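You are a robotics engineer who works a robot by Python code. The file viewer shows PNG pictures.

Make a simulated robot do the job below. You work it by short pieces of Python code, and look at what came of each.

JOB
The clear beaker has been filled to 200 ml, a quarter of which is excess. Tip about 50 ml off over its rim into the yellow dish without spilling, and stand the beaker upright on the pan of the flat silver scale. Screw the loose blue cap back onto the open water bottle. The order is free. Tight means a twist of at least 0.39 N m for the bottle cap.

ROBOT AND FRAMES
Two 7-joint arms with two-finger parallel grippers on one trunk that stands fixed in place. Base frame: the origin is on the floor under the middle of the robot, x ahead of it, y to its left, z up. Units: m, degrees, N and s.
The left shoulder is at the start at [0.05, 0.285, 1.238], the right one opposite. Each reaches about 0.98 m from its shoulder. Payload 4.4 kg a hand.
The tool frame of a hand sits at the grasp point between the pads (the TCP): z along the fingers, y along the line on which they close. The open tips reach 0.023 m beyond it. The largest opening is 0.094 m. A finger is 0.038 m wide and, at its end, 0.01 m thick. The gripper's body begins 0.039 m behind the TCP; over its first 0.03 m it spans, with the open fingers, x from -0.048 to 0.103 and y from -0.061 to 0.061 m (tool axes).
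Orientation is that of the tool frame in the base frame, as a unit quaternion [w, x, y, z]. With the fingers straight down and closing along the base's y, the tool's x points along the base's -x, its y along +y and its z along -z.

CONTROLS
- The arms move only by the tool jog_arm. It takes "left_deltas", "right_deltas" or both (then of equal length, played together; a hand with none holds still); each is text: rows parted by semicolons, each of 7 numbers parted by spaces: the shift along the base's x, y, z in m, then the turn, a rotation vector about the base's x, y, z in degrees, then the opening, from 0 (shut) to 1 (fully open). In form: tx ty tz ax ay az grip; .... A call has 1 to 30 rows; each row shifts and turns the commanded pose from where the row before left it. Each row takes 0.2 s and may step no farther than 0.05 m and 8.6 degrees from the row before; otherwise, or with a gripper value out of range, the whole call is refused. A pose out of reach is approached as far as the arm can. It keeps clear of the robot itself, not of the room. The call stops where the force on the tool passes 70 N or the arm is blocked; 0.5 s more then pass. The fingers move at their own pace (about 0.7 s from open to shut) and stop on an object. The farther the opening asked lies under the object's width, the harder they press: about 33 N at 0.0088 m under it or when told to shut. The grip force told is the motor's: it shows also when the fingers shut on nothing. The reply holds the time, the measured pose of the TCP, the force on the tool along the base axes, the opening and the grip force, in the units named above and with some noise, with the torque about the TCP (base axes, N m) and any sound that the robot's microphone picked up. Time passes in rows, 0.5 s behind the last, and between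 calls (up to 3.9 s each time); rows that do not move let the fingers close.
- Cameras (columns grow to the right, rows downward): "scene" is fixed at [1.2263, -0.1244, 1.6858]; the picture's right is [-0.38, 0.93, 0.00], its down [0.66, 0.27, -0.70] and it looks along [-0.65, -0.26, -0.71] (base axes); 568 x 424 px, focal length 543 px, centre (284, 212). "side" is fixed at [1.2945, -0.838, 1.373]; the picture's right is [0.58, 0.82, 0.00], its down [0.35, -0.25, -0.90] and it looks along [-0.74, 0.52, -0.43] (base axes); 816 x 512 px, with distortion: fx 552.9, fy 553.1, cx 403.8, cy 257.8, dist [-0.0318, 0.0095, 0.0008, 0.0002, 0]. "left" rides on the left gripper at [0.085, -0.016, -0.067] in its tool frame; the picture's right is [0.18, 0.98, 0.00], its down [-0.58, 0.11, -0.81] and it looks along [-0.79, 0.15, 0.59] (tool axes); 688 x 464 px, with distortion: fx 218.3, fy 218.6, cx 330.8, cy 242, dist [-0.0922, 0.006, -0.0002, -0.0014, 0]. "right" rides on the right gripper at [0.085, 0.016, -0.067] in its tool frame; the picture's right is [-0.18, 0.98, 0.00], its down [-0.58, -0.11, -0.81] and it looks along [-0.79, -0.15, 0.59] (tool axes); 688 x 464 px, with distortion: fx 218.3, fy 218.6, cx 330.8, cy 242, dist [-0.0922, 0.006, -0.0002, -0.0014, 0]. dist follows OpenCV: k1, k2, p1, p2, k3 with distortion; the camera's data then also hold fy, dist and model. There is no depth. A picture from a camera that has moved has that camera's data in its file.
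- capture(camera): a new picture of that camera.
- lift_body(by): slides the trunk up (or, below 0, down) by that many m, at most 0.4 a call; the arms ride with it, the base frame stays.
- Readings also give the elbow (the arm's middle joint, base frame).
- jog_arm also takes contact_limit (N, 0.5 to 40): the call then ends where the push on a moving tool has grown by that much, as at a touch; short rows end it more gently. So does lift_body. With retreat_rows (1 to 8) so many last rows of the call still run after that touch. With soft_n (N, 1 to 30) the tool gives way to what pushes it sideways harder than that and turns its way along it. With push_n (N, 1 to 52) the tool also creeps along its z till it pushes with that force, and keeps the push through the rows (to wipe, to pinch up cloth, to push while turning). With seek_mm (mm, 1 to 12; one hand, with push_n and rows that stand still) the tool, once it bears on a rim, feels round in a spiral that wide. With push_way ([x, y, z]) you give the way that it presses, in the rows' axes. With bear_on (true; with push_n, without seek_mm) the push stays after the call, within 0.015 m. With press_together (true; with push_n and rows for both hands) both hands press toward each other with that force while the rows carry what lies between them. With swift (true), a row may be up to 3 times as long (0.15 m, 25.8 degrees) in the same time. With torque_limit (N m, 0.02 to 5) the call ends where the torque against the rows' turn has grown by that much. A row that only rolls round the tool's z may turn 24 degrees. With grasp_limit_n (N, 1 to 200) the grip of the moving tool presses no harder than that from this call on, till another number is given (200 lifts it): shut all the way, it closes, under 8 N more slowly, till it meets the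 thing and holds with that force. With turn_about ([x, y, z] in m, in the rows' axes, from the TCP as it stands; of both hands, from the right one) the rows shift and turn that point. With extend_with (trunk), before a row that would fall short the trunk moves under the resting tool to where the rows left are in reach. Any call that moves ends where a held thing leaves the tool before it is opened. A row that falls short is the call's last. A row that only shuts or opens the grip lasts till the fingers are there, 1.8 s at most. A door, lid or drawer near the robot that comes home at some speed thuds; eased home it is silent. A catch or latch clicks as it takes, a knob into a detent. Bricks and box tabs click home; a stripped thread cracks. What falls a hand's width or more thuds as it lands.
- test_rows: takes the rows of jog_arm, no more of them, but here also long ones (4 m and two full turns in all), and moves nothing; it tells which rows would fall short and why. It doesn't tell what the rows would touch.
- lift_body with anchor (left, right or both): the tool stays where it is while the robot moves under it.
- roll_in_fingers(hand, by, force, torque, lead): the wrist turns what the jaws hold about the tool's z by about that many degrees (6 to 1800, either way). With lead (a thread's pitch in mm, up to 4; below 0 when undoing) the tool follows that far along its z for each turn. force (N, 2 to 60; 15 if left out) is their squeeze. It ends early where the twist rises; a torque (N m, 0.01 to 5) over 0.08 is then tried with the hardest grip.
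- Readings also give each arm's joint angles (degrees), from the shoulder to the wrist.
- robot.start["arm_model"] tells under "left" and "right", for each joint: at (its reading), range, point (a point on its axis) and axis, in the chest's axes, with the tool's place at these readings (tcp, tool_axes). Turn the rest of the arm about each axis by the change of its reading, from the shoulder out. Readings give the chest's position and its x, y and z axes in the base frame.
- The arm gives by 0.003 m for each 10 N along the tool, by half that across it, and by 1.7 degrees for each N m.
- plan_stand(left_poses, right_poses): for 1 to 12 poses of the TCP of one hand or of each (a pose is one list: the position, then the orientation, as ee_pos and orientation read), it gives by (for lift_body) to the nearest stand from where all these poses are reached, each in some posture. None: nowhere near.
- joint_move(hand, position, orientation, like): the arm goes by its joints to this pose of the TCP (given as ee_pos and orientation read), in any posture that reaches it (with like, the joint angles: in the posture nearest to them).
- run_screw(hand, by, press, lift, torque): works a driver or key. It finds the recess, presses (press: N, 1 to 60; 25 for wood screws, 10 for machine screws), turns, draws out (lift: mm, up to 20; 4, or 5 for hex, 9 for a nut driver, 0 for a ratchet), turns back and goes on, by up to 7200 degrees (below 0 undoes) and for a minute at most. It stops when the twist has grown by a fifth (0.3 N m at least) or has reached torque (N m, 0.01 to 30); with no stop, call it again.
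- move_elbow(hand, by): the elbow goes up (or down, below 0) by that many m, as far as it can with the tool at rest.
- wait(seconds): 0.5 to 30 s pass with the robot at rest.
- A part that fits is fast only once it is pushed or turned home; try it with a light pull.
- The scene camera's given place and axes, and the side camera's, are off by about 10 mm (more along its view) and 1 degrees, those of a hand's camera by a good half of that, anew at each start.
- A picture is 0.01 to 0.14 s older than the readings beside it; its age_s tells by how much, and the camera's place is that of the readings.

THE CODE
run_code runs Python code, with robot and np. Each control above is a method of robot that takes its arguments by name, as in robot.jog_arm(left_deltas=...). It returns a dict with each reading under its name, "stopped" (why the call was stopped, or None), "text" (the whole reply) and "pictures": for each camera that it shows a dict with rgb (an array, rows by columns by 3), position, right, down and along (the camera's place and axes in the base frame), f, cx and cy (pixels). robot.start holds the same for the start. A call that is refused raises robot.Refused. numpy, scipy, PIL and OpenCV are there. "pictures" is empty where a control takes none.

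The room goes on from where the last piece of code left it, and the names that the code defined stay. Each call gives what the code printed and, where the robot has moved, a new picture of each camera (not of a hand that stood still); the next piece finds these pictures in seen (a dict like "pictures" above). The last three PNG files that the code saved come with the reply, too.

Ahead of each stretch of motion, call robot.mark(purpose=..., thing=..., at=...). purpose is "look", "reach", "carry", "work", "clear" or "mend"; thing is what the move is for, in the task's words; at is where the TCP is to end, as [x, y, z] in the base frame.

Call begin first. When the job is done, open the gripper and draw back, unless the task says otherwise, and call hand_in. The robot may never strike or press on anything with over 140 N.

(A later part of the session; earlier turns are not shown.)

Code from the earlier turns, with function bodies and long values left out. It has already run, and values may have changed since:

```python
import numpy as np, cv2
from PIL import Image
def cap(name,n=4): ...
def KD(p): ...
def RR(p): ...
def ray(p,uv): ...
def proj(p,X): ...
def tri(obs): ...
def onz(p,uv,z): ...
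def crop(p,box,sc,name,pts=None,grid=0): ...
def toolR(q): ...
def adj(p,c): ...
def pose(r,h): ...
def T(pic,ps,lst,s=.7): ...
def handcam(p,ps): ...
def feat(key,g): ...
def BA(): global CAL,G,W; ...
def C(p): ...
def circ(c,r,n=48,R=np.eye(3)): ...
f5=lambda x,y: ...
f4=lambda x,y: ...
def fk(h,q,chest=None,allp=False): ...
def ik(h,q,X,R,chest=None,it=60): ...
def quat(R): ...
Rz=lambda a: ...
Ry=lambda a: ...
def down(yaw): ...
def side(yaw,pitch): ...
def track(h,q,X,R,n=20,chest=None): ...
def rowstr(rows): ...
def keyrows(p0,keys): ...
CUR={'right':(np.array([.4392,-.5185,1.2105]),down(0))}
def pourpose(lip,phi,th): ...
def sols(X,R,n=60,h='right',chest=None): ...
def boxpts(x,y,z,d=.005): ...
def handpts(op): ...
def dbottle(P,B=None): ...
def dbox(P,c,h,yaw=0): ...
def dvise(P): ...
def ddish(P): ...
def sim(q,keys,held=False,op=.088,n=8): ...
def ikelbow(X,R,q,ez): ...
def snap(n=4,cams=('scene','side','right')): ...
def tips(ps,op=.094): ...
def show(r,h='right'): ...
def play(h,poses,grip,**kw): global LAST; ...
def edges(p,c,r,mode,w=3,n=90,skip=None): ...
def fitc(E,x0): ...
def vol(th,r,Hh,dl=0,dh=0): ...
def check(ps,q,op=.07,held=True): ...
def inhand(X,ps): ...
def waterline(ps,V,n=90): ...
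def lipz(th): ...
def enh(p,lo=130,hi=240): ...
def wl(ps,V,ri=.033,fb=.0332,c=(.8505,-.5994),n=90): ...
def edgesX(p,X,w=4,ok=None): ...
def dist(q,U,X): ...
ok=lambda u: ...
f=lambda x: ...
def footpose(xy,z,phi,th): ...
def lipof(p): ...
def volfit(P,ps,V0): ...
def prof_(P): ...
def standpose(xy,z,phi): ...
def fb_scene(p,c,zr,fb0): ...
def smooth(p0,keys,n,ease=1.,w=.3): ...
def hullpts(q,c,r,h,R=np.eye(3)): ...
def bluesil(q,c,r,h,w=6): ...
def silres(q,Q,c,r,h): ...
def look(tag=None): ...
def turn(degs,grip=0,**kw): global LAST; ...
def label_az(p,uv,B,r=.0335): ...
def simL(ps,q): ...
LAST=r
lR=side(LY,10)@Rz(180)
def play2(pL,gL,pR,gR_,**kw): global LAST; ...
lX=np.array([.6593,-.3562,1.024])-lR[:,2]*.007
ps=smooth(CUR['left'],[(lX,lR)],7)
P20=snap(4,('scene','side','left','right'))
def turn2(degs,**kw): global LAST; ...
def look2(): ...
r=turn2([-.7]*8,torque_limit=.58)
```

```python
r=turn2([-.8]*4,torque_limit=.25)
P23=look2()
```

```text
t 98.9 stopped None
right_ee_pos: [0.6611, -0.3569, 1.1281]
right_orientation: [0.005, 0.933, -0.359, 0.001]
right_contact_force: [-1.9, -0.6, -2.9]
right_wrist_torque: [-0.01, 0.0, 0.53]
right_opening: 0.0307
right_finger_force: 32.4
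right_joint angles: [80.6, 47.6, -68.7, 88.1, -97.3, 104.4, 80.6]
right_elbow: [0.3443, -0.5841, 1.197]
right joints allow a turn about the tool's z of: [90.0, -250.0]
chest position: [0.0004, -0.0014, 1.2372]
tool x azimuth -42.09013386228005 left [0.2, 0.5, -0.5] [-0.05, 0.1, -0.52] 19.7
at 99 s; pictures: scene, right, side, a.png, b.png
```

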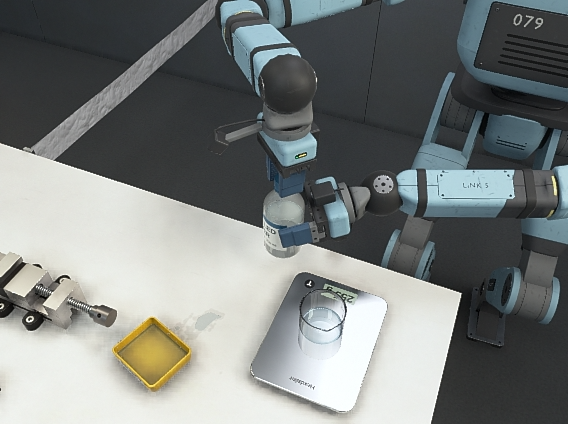

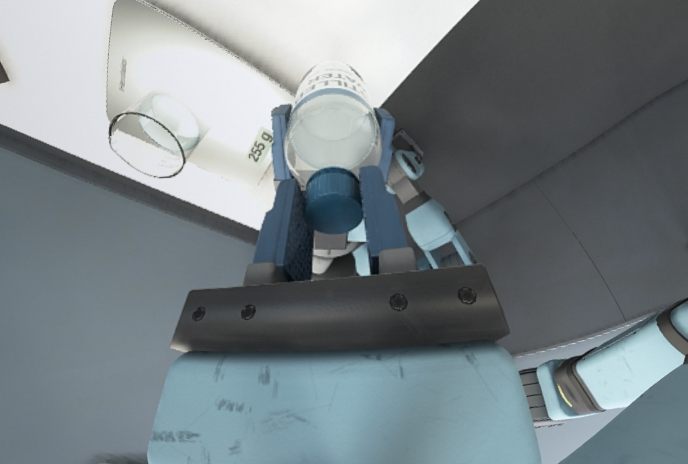

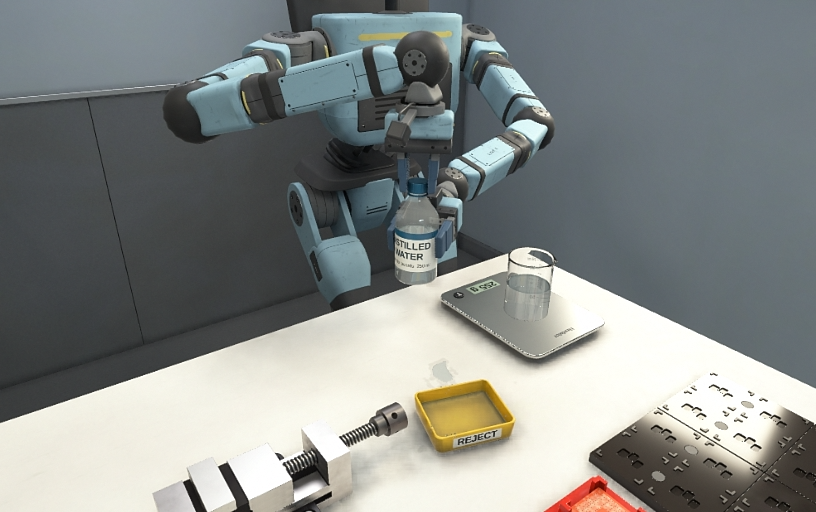

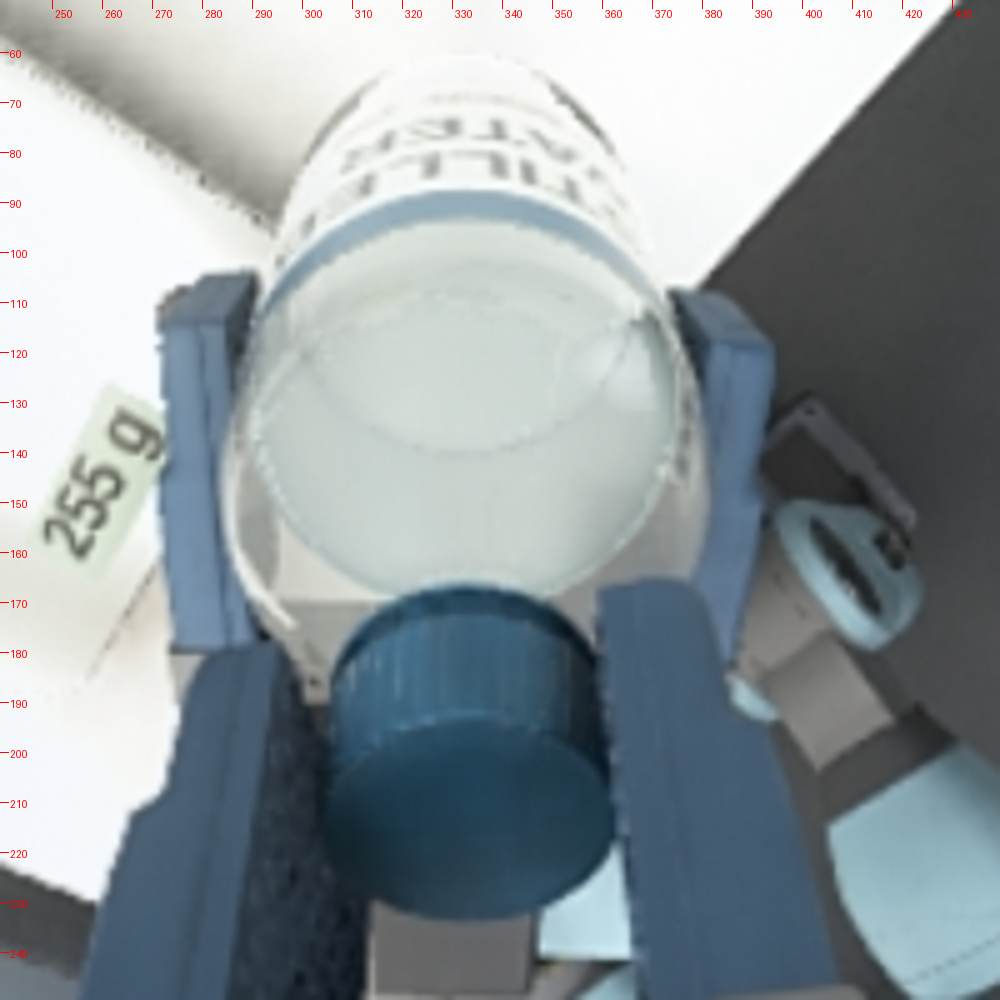

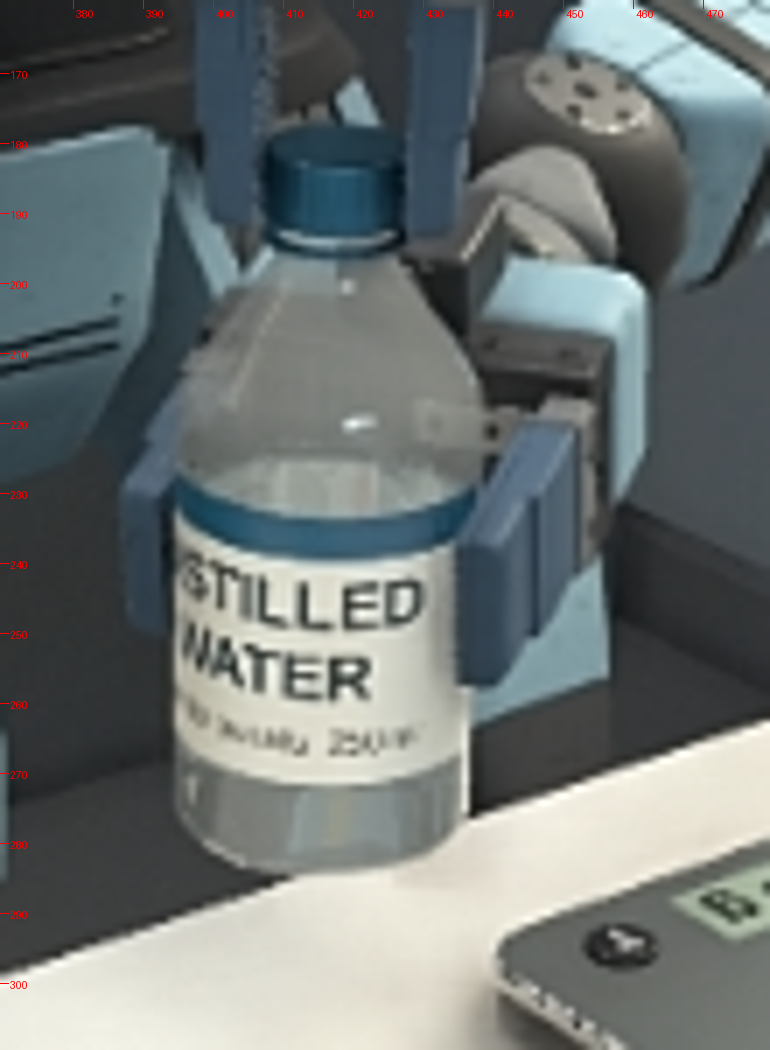

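```python
CUR['right']=(np.array([.6608,-.3567,1.1283]),down(180-43))
lend=lX-lR[:,2]*.15+[0,0,.04]
robot.mark(purpose='clear',thing='water bottle',at=list(map(float,lend)))
r=robot.jog_arm(left_deltas='0 0 0 0 0 0 1');print(r['left_opening'],r['right_contact_force'],r['right_wrist_torque']);assert r['left_opening']>.085
robot.mark(purpose='carry',thing='water bottle',at=[.7478,-.518,1.0695])
pr_=smooth(CUR['right'],[(np.array([.732,-.489,1.103]),down(137-52)),(np.array([.7478,-.518,1.076]),down(137-61))],15,.85)
r=play2(smooth(CUR['left'],[(lend,lR)],15,.85),1,pr_,0)
assert r['stopped'] is None
x,R=CUR['right']
r=play('right',[(x-[0,0,d],R) for d in(.002,.004,.0055,.007,.008,.009,.010,.011)],0,contact_limit=3.5)
P24=look()
```

```text
0.0936 [-1.2, -0.4, -1.8] [0.0, 0.01, -0.01]
None t: 102.9
left_ee_pos: [0.5681, -0.2328, 1.0921]
left_orientation: [0.569, 0.349, 0.684, -0.295]
left_contact_force: [-0.4, -0.1, 0.2]
left_wrist_torque: [0.0, -0.03, 0.02]
left_opening: 0.0936
left_finger_force: 0.1
left_joint angles: [70.8, 4.1, -85.8, 94.1, 4.1, -36.9, 69.3]
left_elbow: [0.4495, 0.2966, 1.1027]
right_ee_pos: [0.7457, -0.519, 1.0762]
right_orientation: [-0.001, -0.617, 0.787, 0.001]
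right_contact_force: [-0.5, -0.4, -2.9]
right_wrist_torque: [0.04, 0.01, -0.02]
right_opening: 0.0307
right_finger_force: 33.1
right_joint angles: [79.1, 45.6, -67.7, 58.5, -104.0, 98.2, 114.2]
right_elbow: [0.3525, -0.5714, 1.1861]
left joints allow a turn about the tool's z of: [170.0, -120.0]
right joints allow a turn about the tool's z of: [60.0, -280.0]
trunk travel left (down, up): [-0.317, 0.247]
chest position: [0.0006, -0.0013, 1.2371]
chest axes: [[1.0, 0.0, -0.0005], [0.0, 1.0, 0.0001], [0.0005, -0.0001, 1.0]]
left [-0.3197 -1.686   0.8372]
right [-2.1 -1.   0.2]
t 104.7 stopped stopped in row 7 (right hand): the force on the tool changed by as much as was asked; the commanded pose now lies on the row's line, as far along as the tool got
right_ee_pos: [0.7469, -0.5195, 1.0689]
right_orientation: [-0.001, -0.617, 0.787, 0.0]
right_contact_force: [-0.1, 0.0, -2.0]
right_wrist_torque: [-0.08, 0.02, -0.02]
right_opening: 0.0307
right_finger_force: 32.8
right_joint angles: [78.7, 45.6, -67.9, 58.6, -104.1, 97.7, 114.3]
right_elbow: [0.352, -0.5742, 1.1822]
right joints allow a turn about the tool's z of: [60.0, -280.0]
chest position: [0.0003, -0.0014, 1.237]
stopped in row 7 (right hand): the force on the tool changed by as much as was asked; the commanded pose now lies on the row's line, as far along as the tool got
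err mm [-0.9 -1.5  3.9] deg [-0.0705  0.0903  0.1922]
at 105 s; pictures: scene, right, left, side, a.png, b.png, c.png
```

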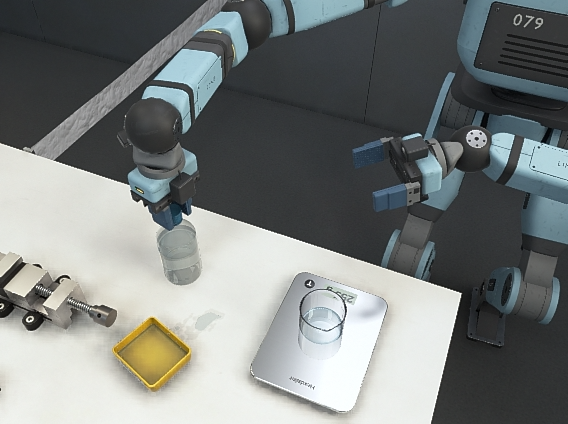

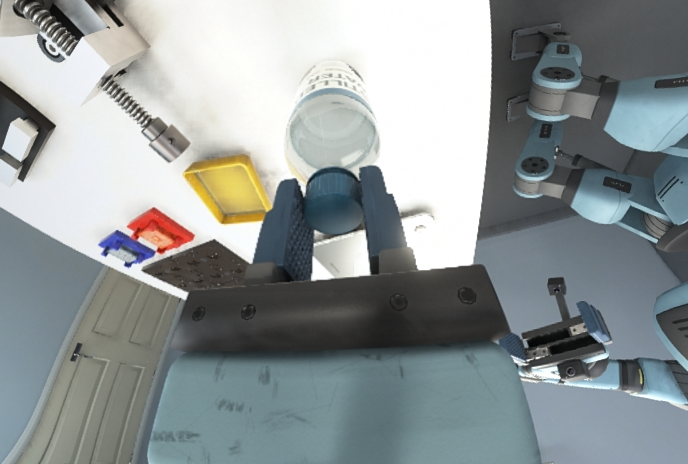

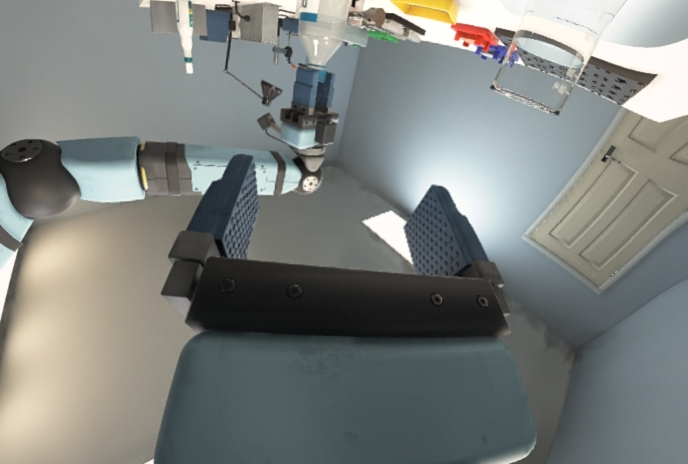

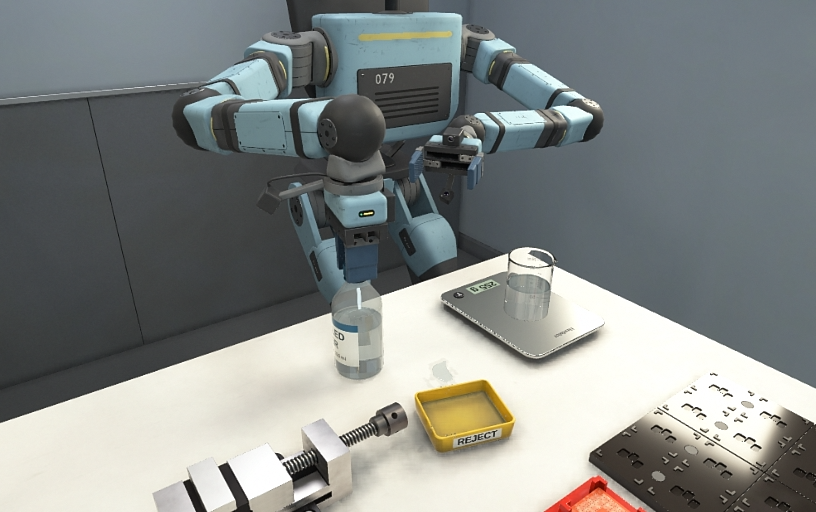

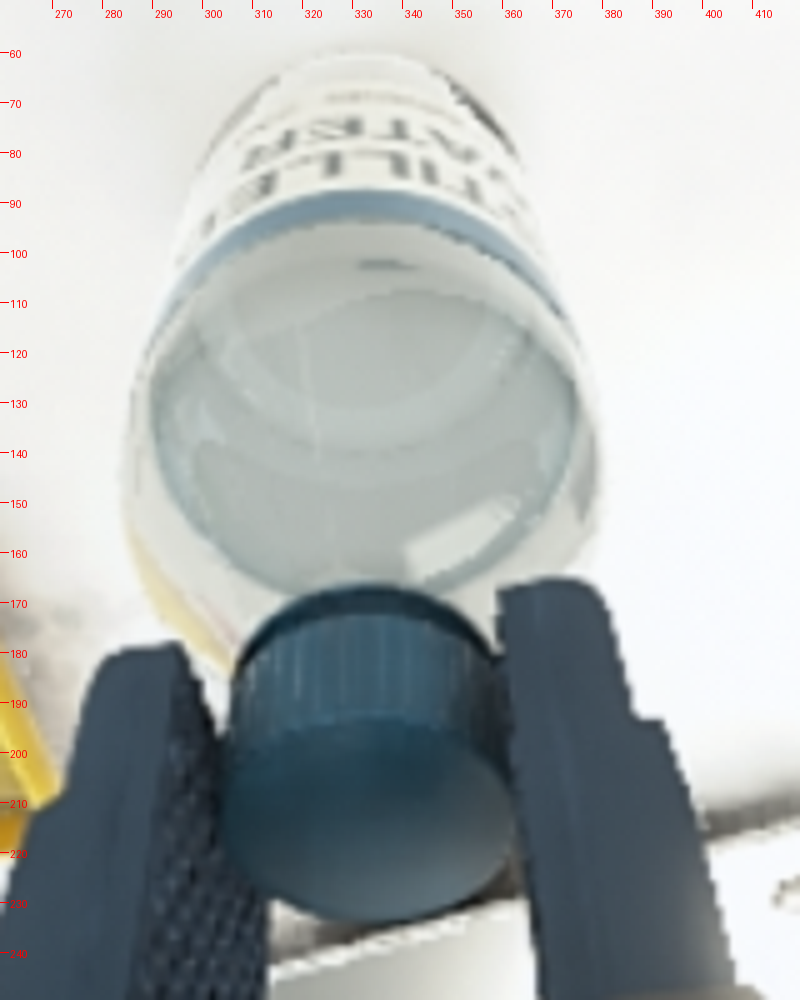

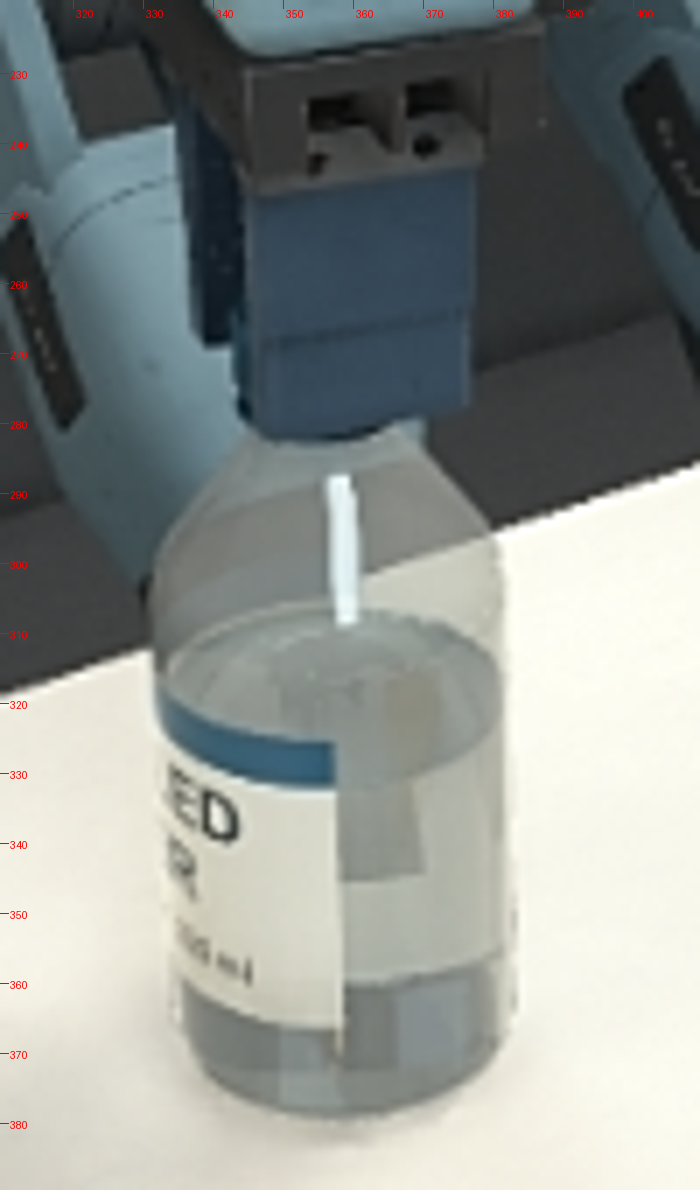

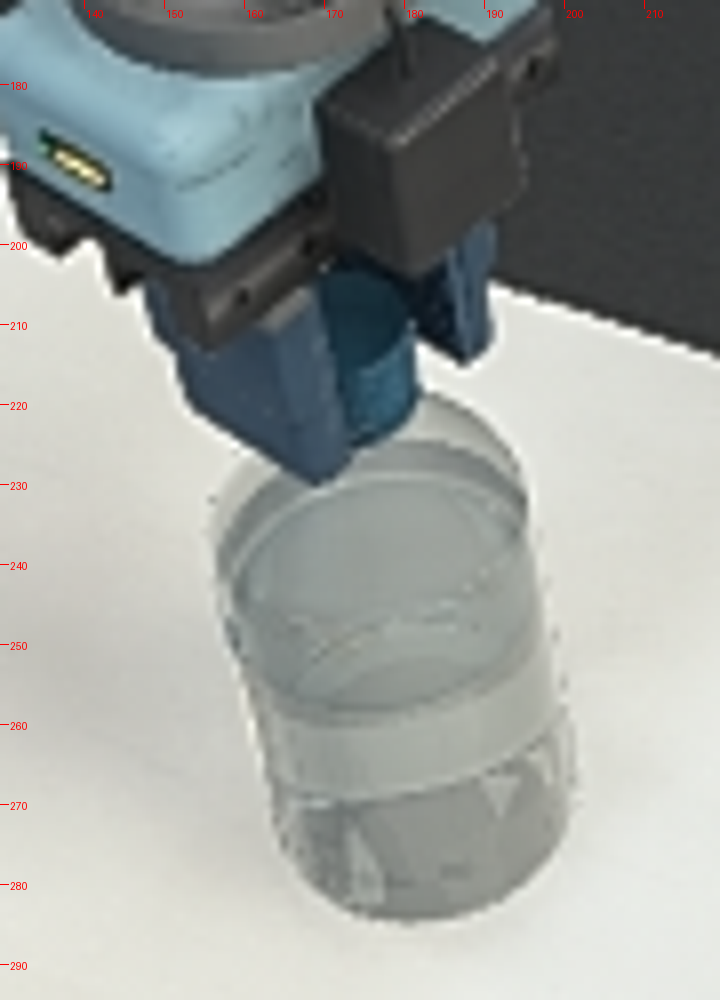

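```python
x,R=CUR['right'];end=x+[-.10,0,.09]
robot.mark(purpose='clear',thing='water bottle',at=list(map(float,end)))
ps=[(x,R)]+smooth((x,R),[(x+[-.002,0,.04],R),(end,R)],9)
r=play('right',ps,[.65,.8,.95]+[1]*7)
PF=snap(6,('scene','side'))
crop(PF['side'],(300,230,620,470),4,'a.png',None,20)
crop(PF['scene'],(90,190,400,420),4,'b.png',None,20)
g=np.mgrid[0:300,0:300];X=np.c_[.88-g[0].ravel()*.0003,-.39-g[1].ravel()*.0003,np.full(90000,.899)]
U=proj(C(PF['scene']),X).reshape(300,300,2).astype(np.float32);im=cv2.remap(PF['scene']['rgb'],U[...,0],U[...,1],cv2.INTER_CUBIC)
Image.fromarray(np.clip((im.astype(float)-150)*3,0,255).astype(np.uint8)).resize((900,900)).save('c.png')
```

```text
t 107.6 stopped None
right_ee_pos: [0.6471, -0.5187, 1.1602]
right_orientation: [-0.001, -0.617, 0.787, 0.0]
right_contact_force: [0.3, -0.1, -0.3]
right_wrist_torque: [-0.02, 0.04, 0.0]
right_opening: 0.0937
right_finger_force: 0.0
right_joint angles: [80.4, 58.7, -63.7, 81.7, -97.8, 107.1, 124.4]
right_elbow: [0.2783, -0.6352, 1.2078]
right joints allow a turn about the tool's z of: [50.0, -290.0]
chest position: [0.0002, -0.0012, 1.2371]
err mm [0.2 0.8 1.3] deg [0. 0. 0.]
at 108 s; pictures: scene, right, side, a.png, b.png, c.png
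```

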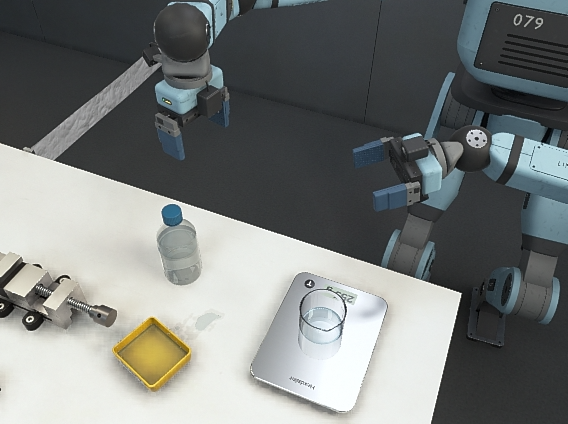

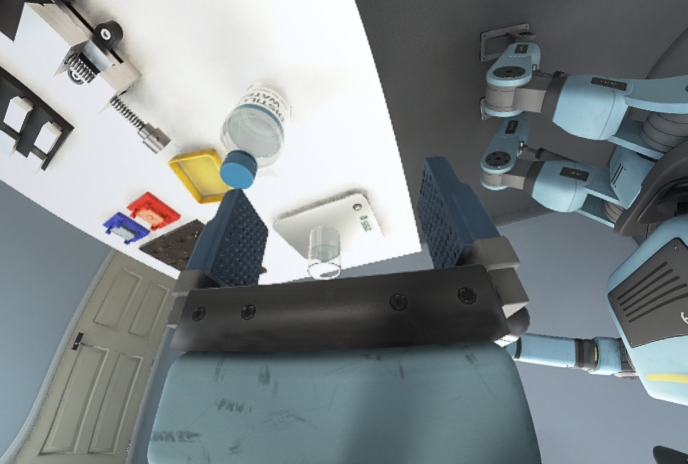

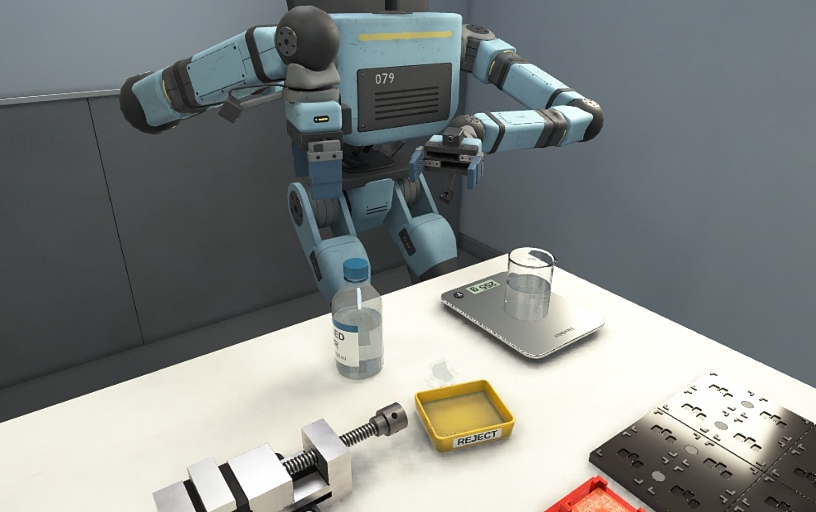

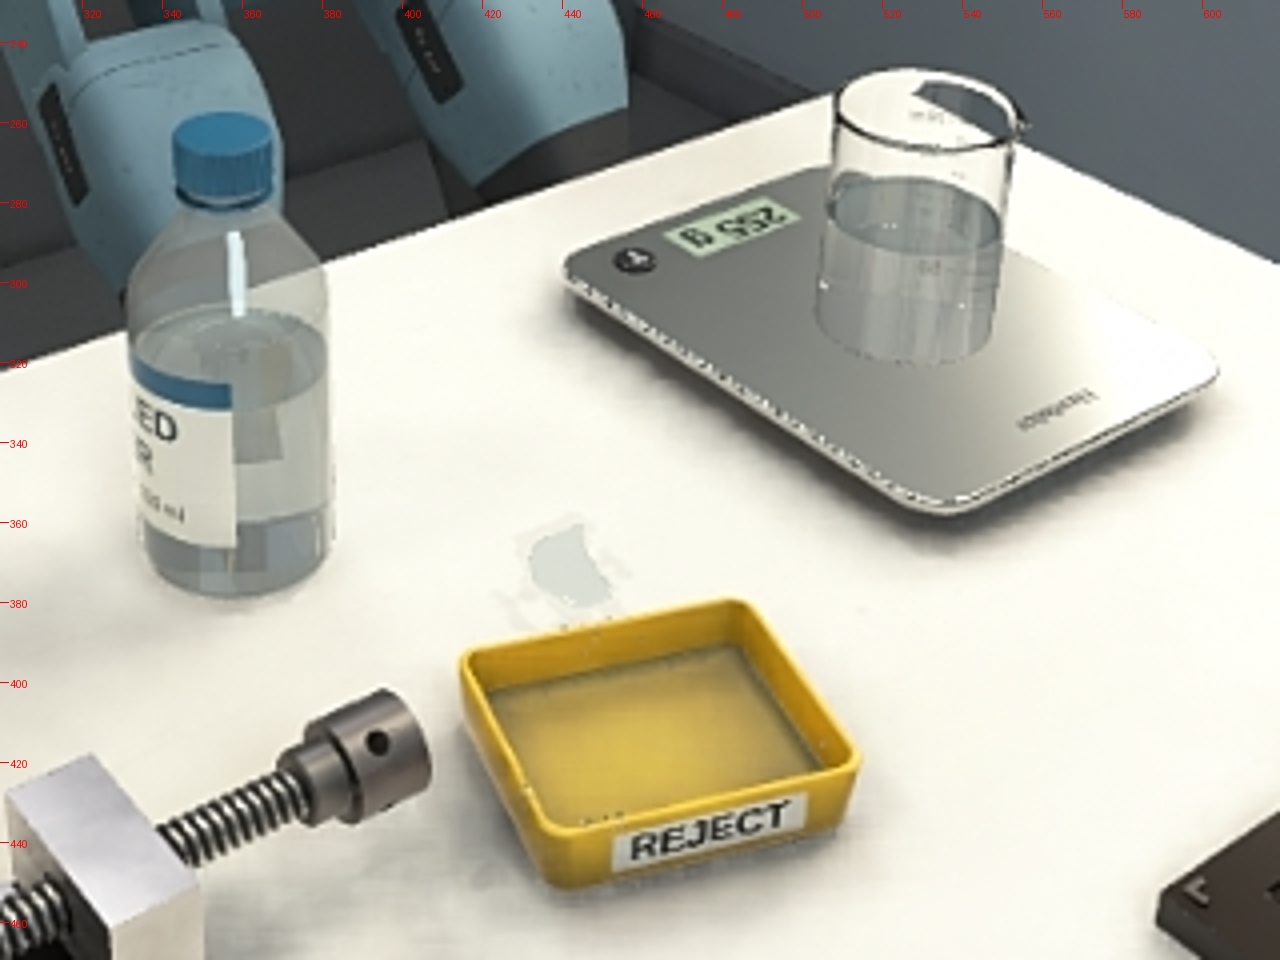

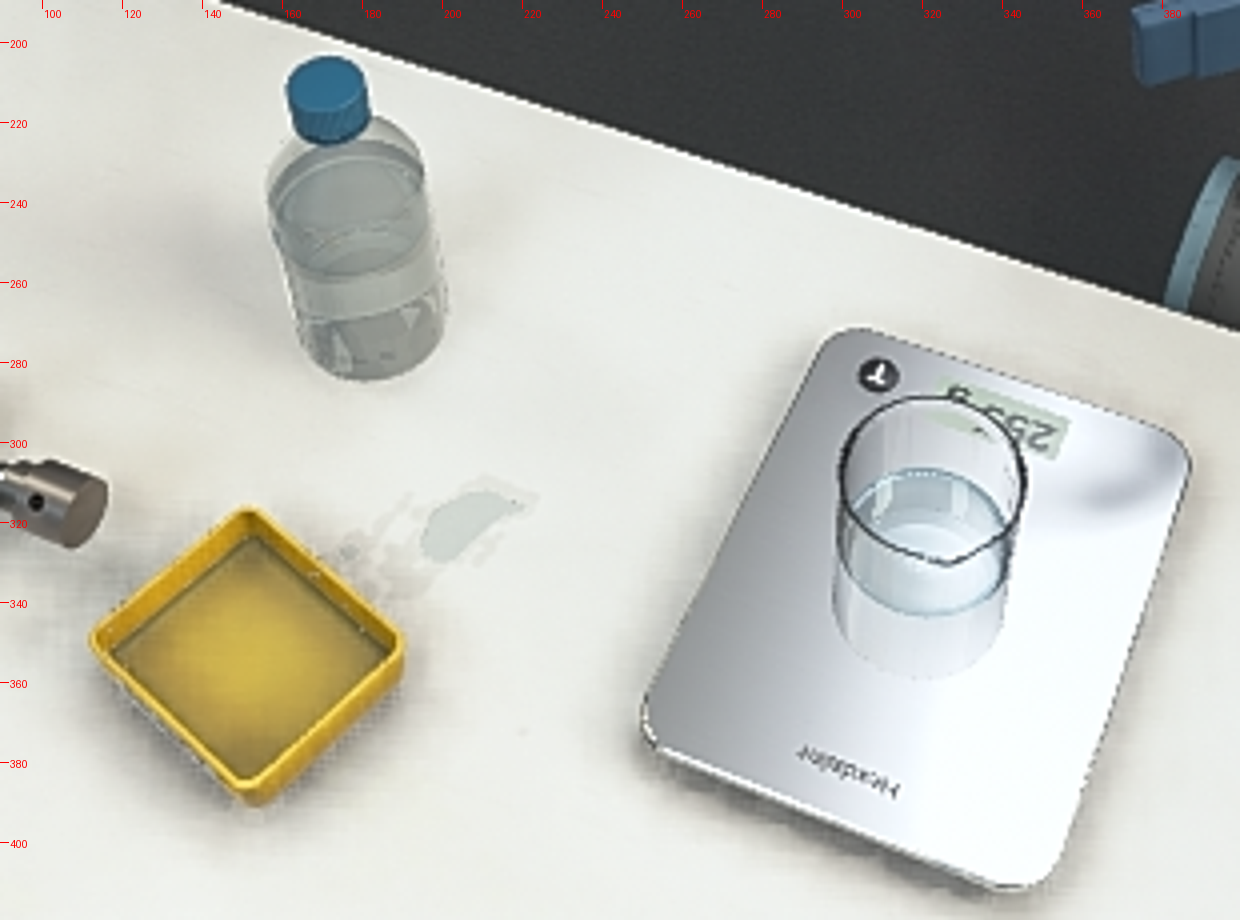

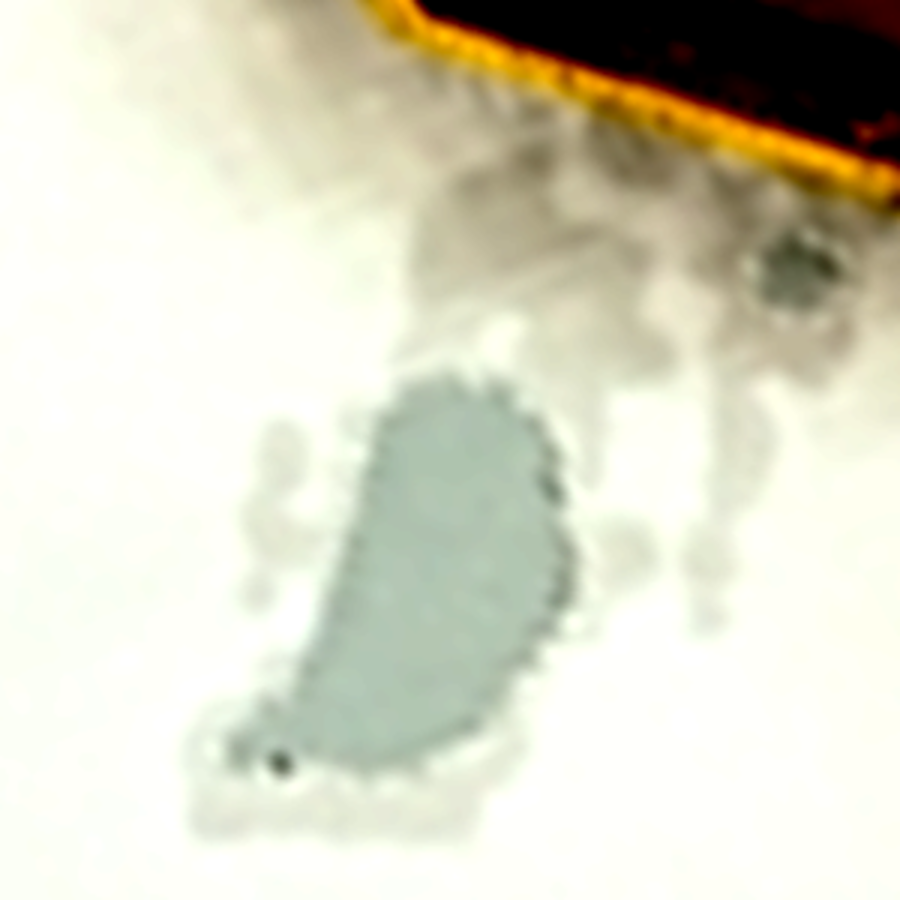

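Request:
hand_in()

```text
Handed in.
```

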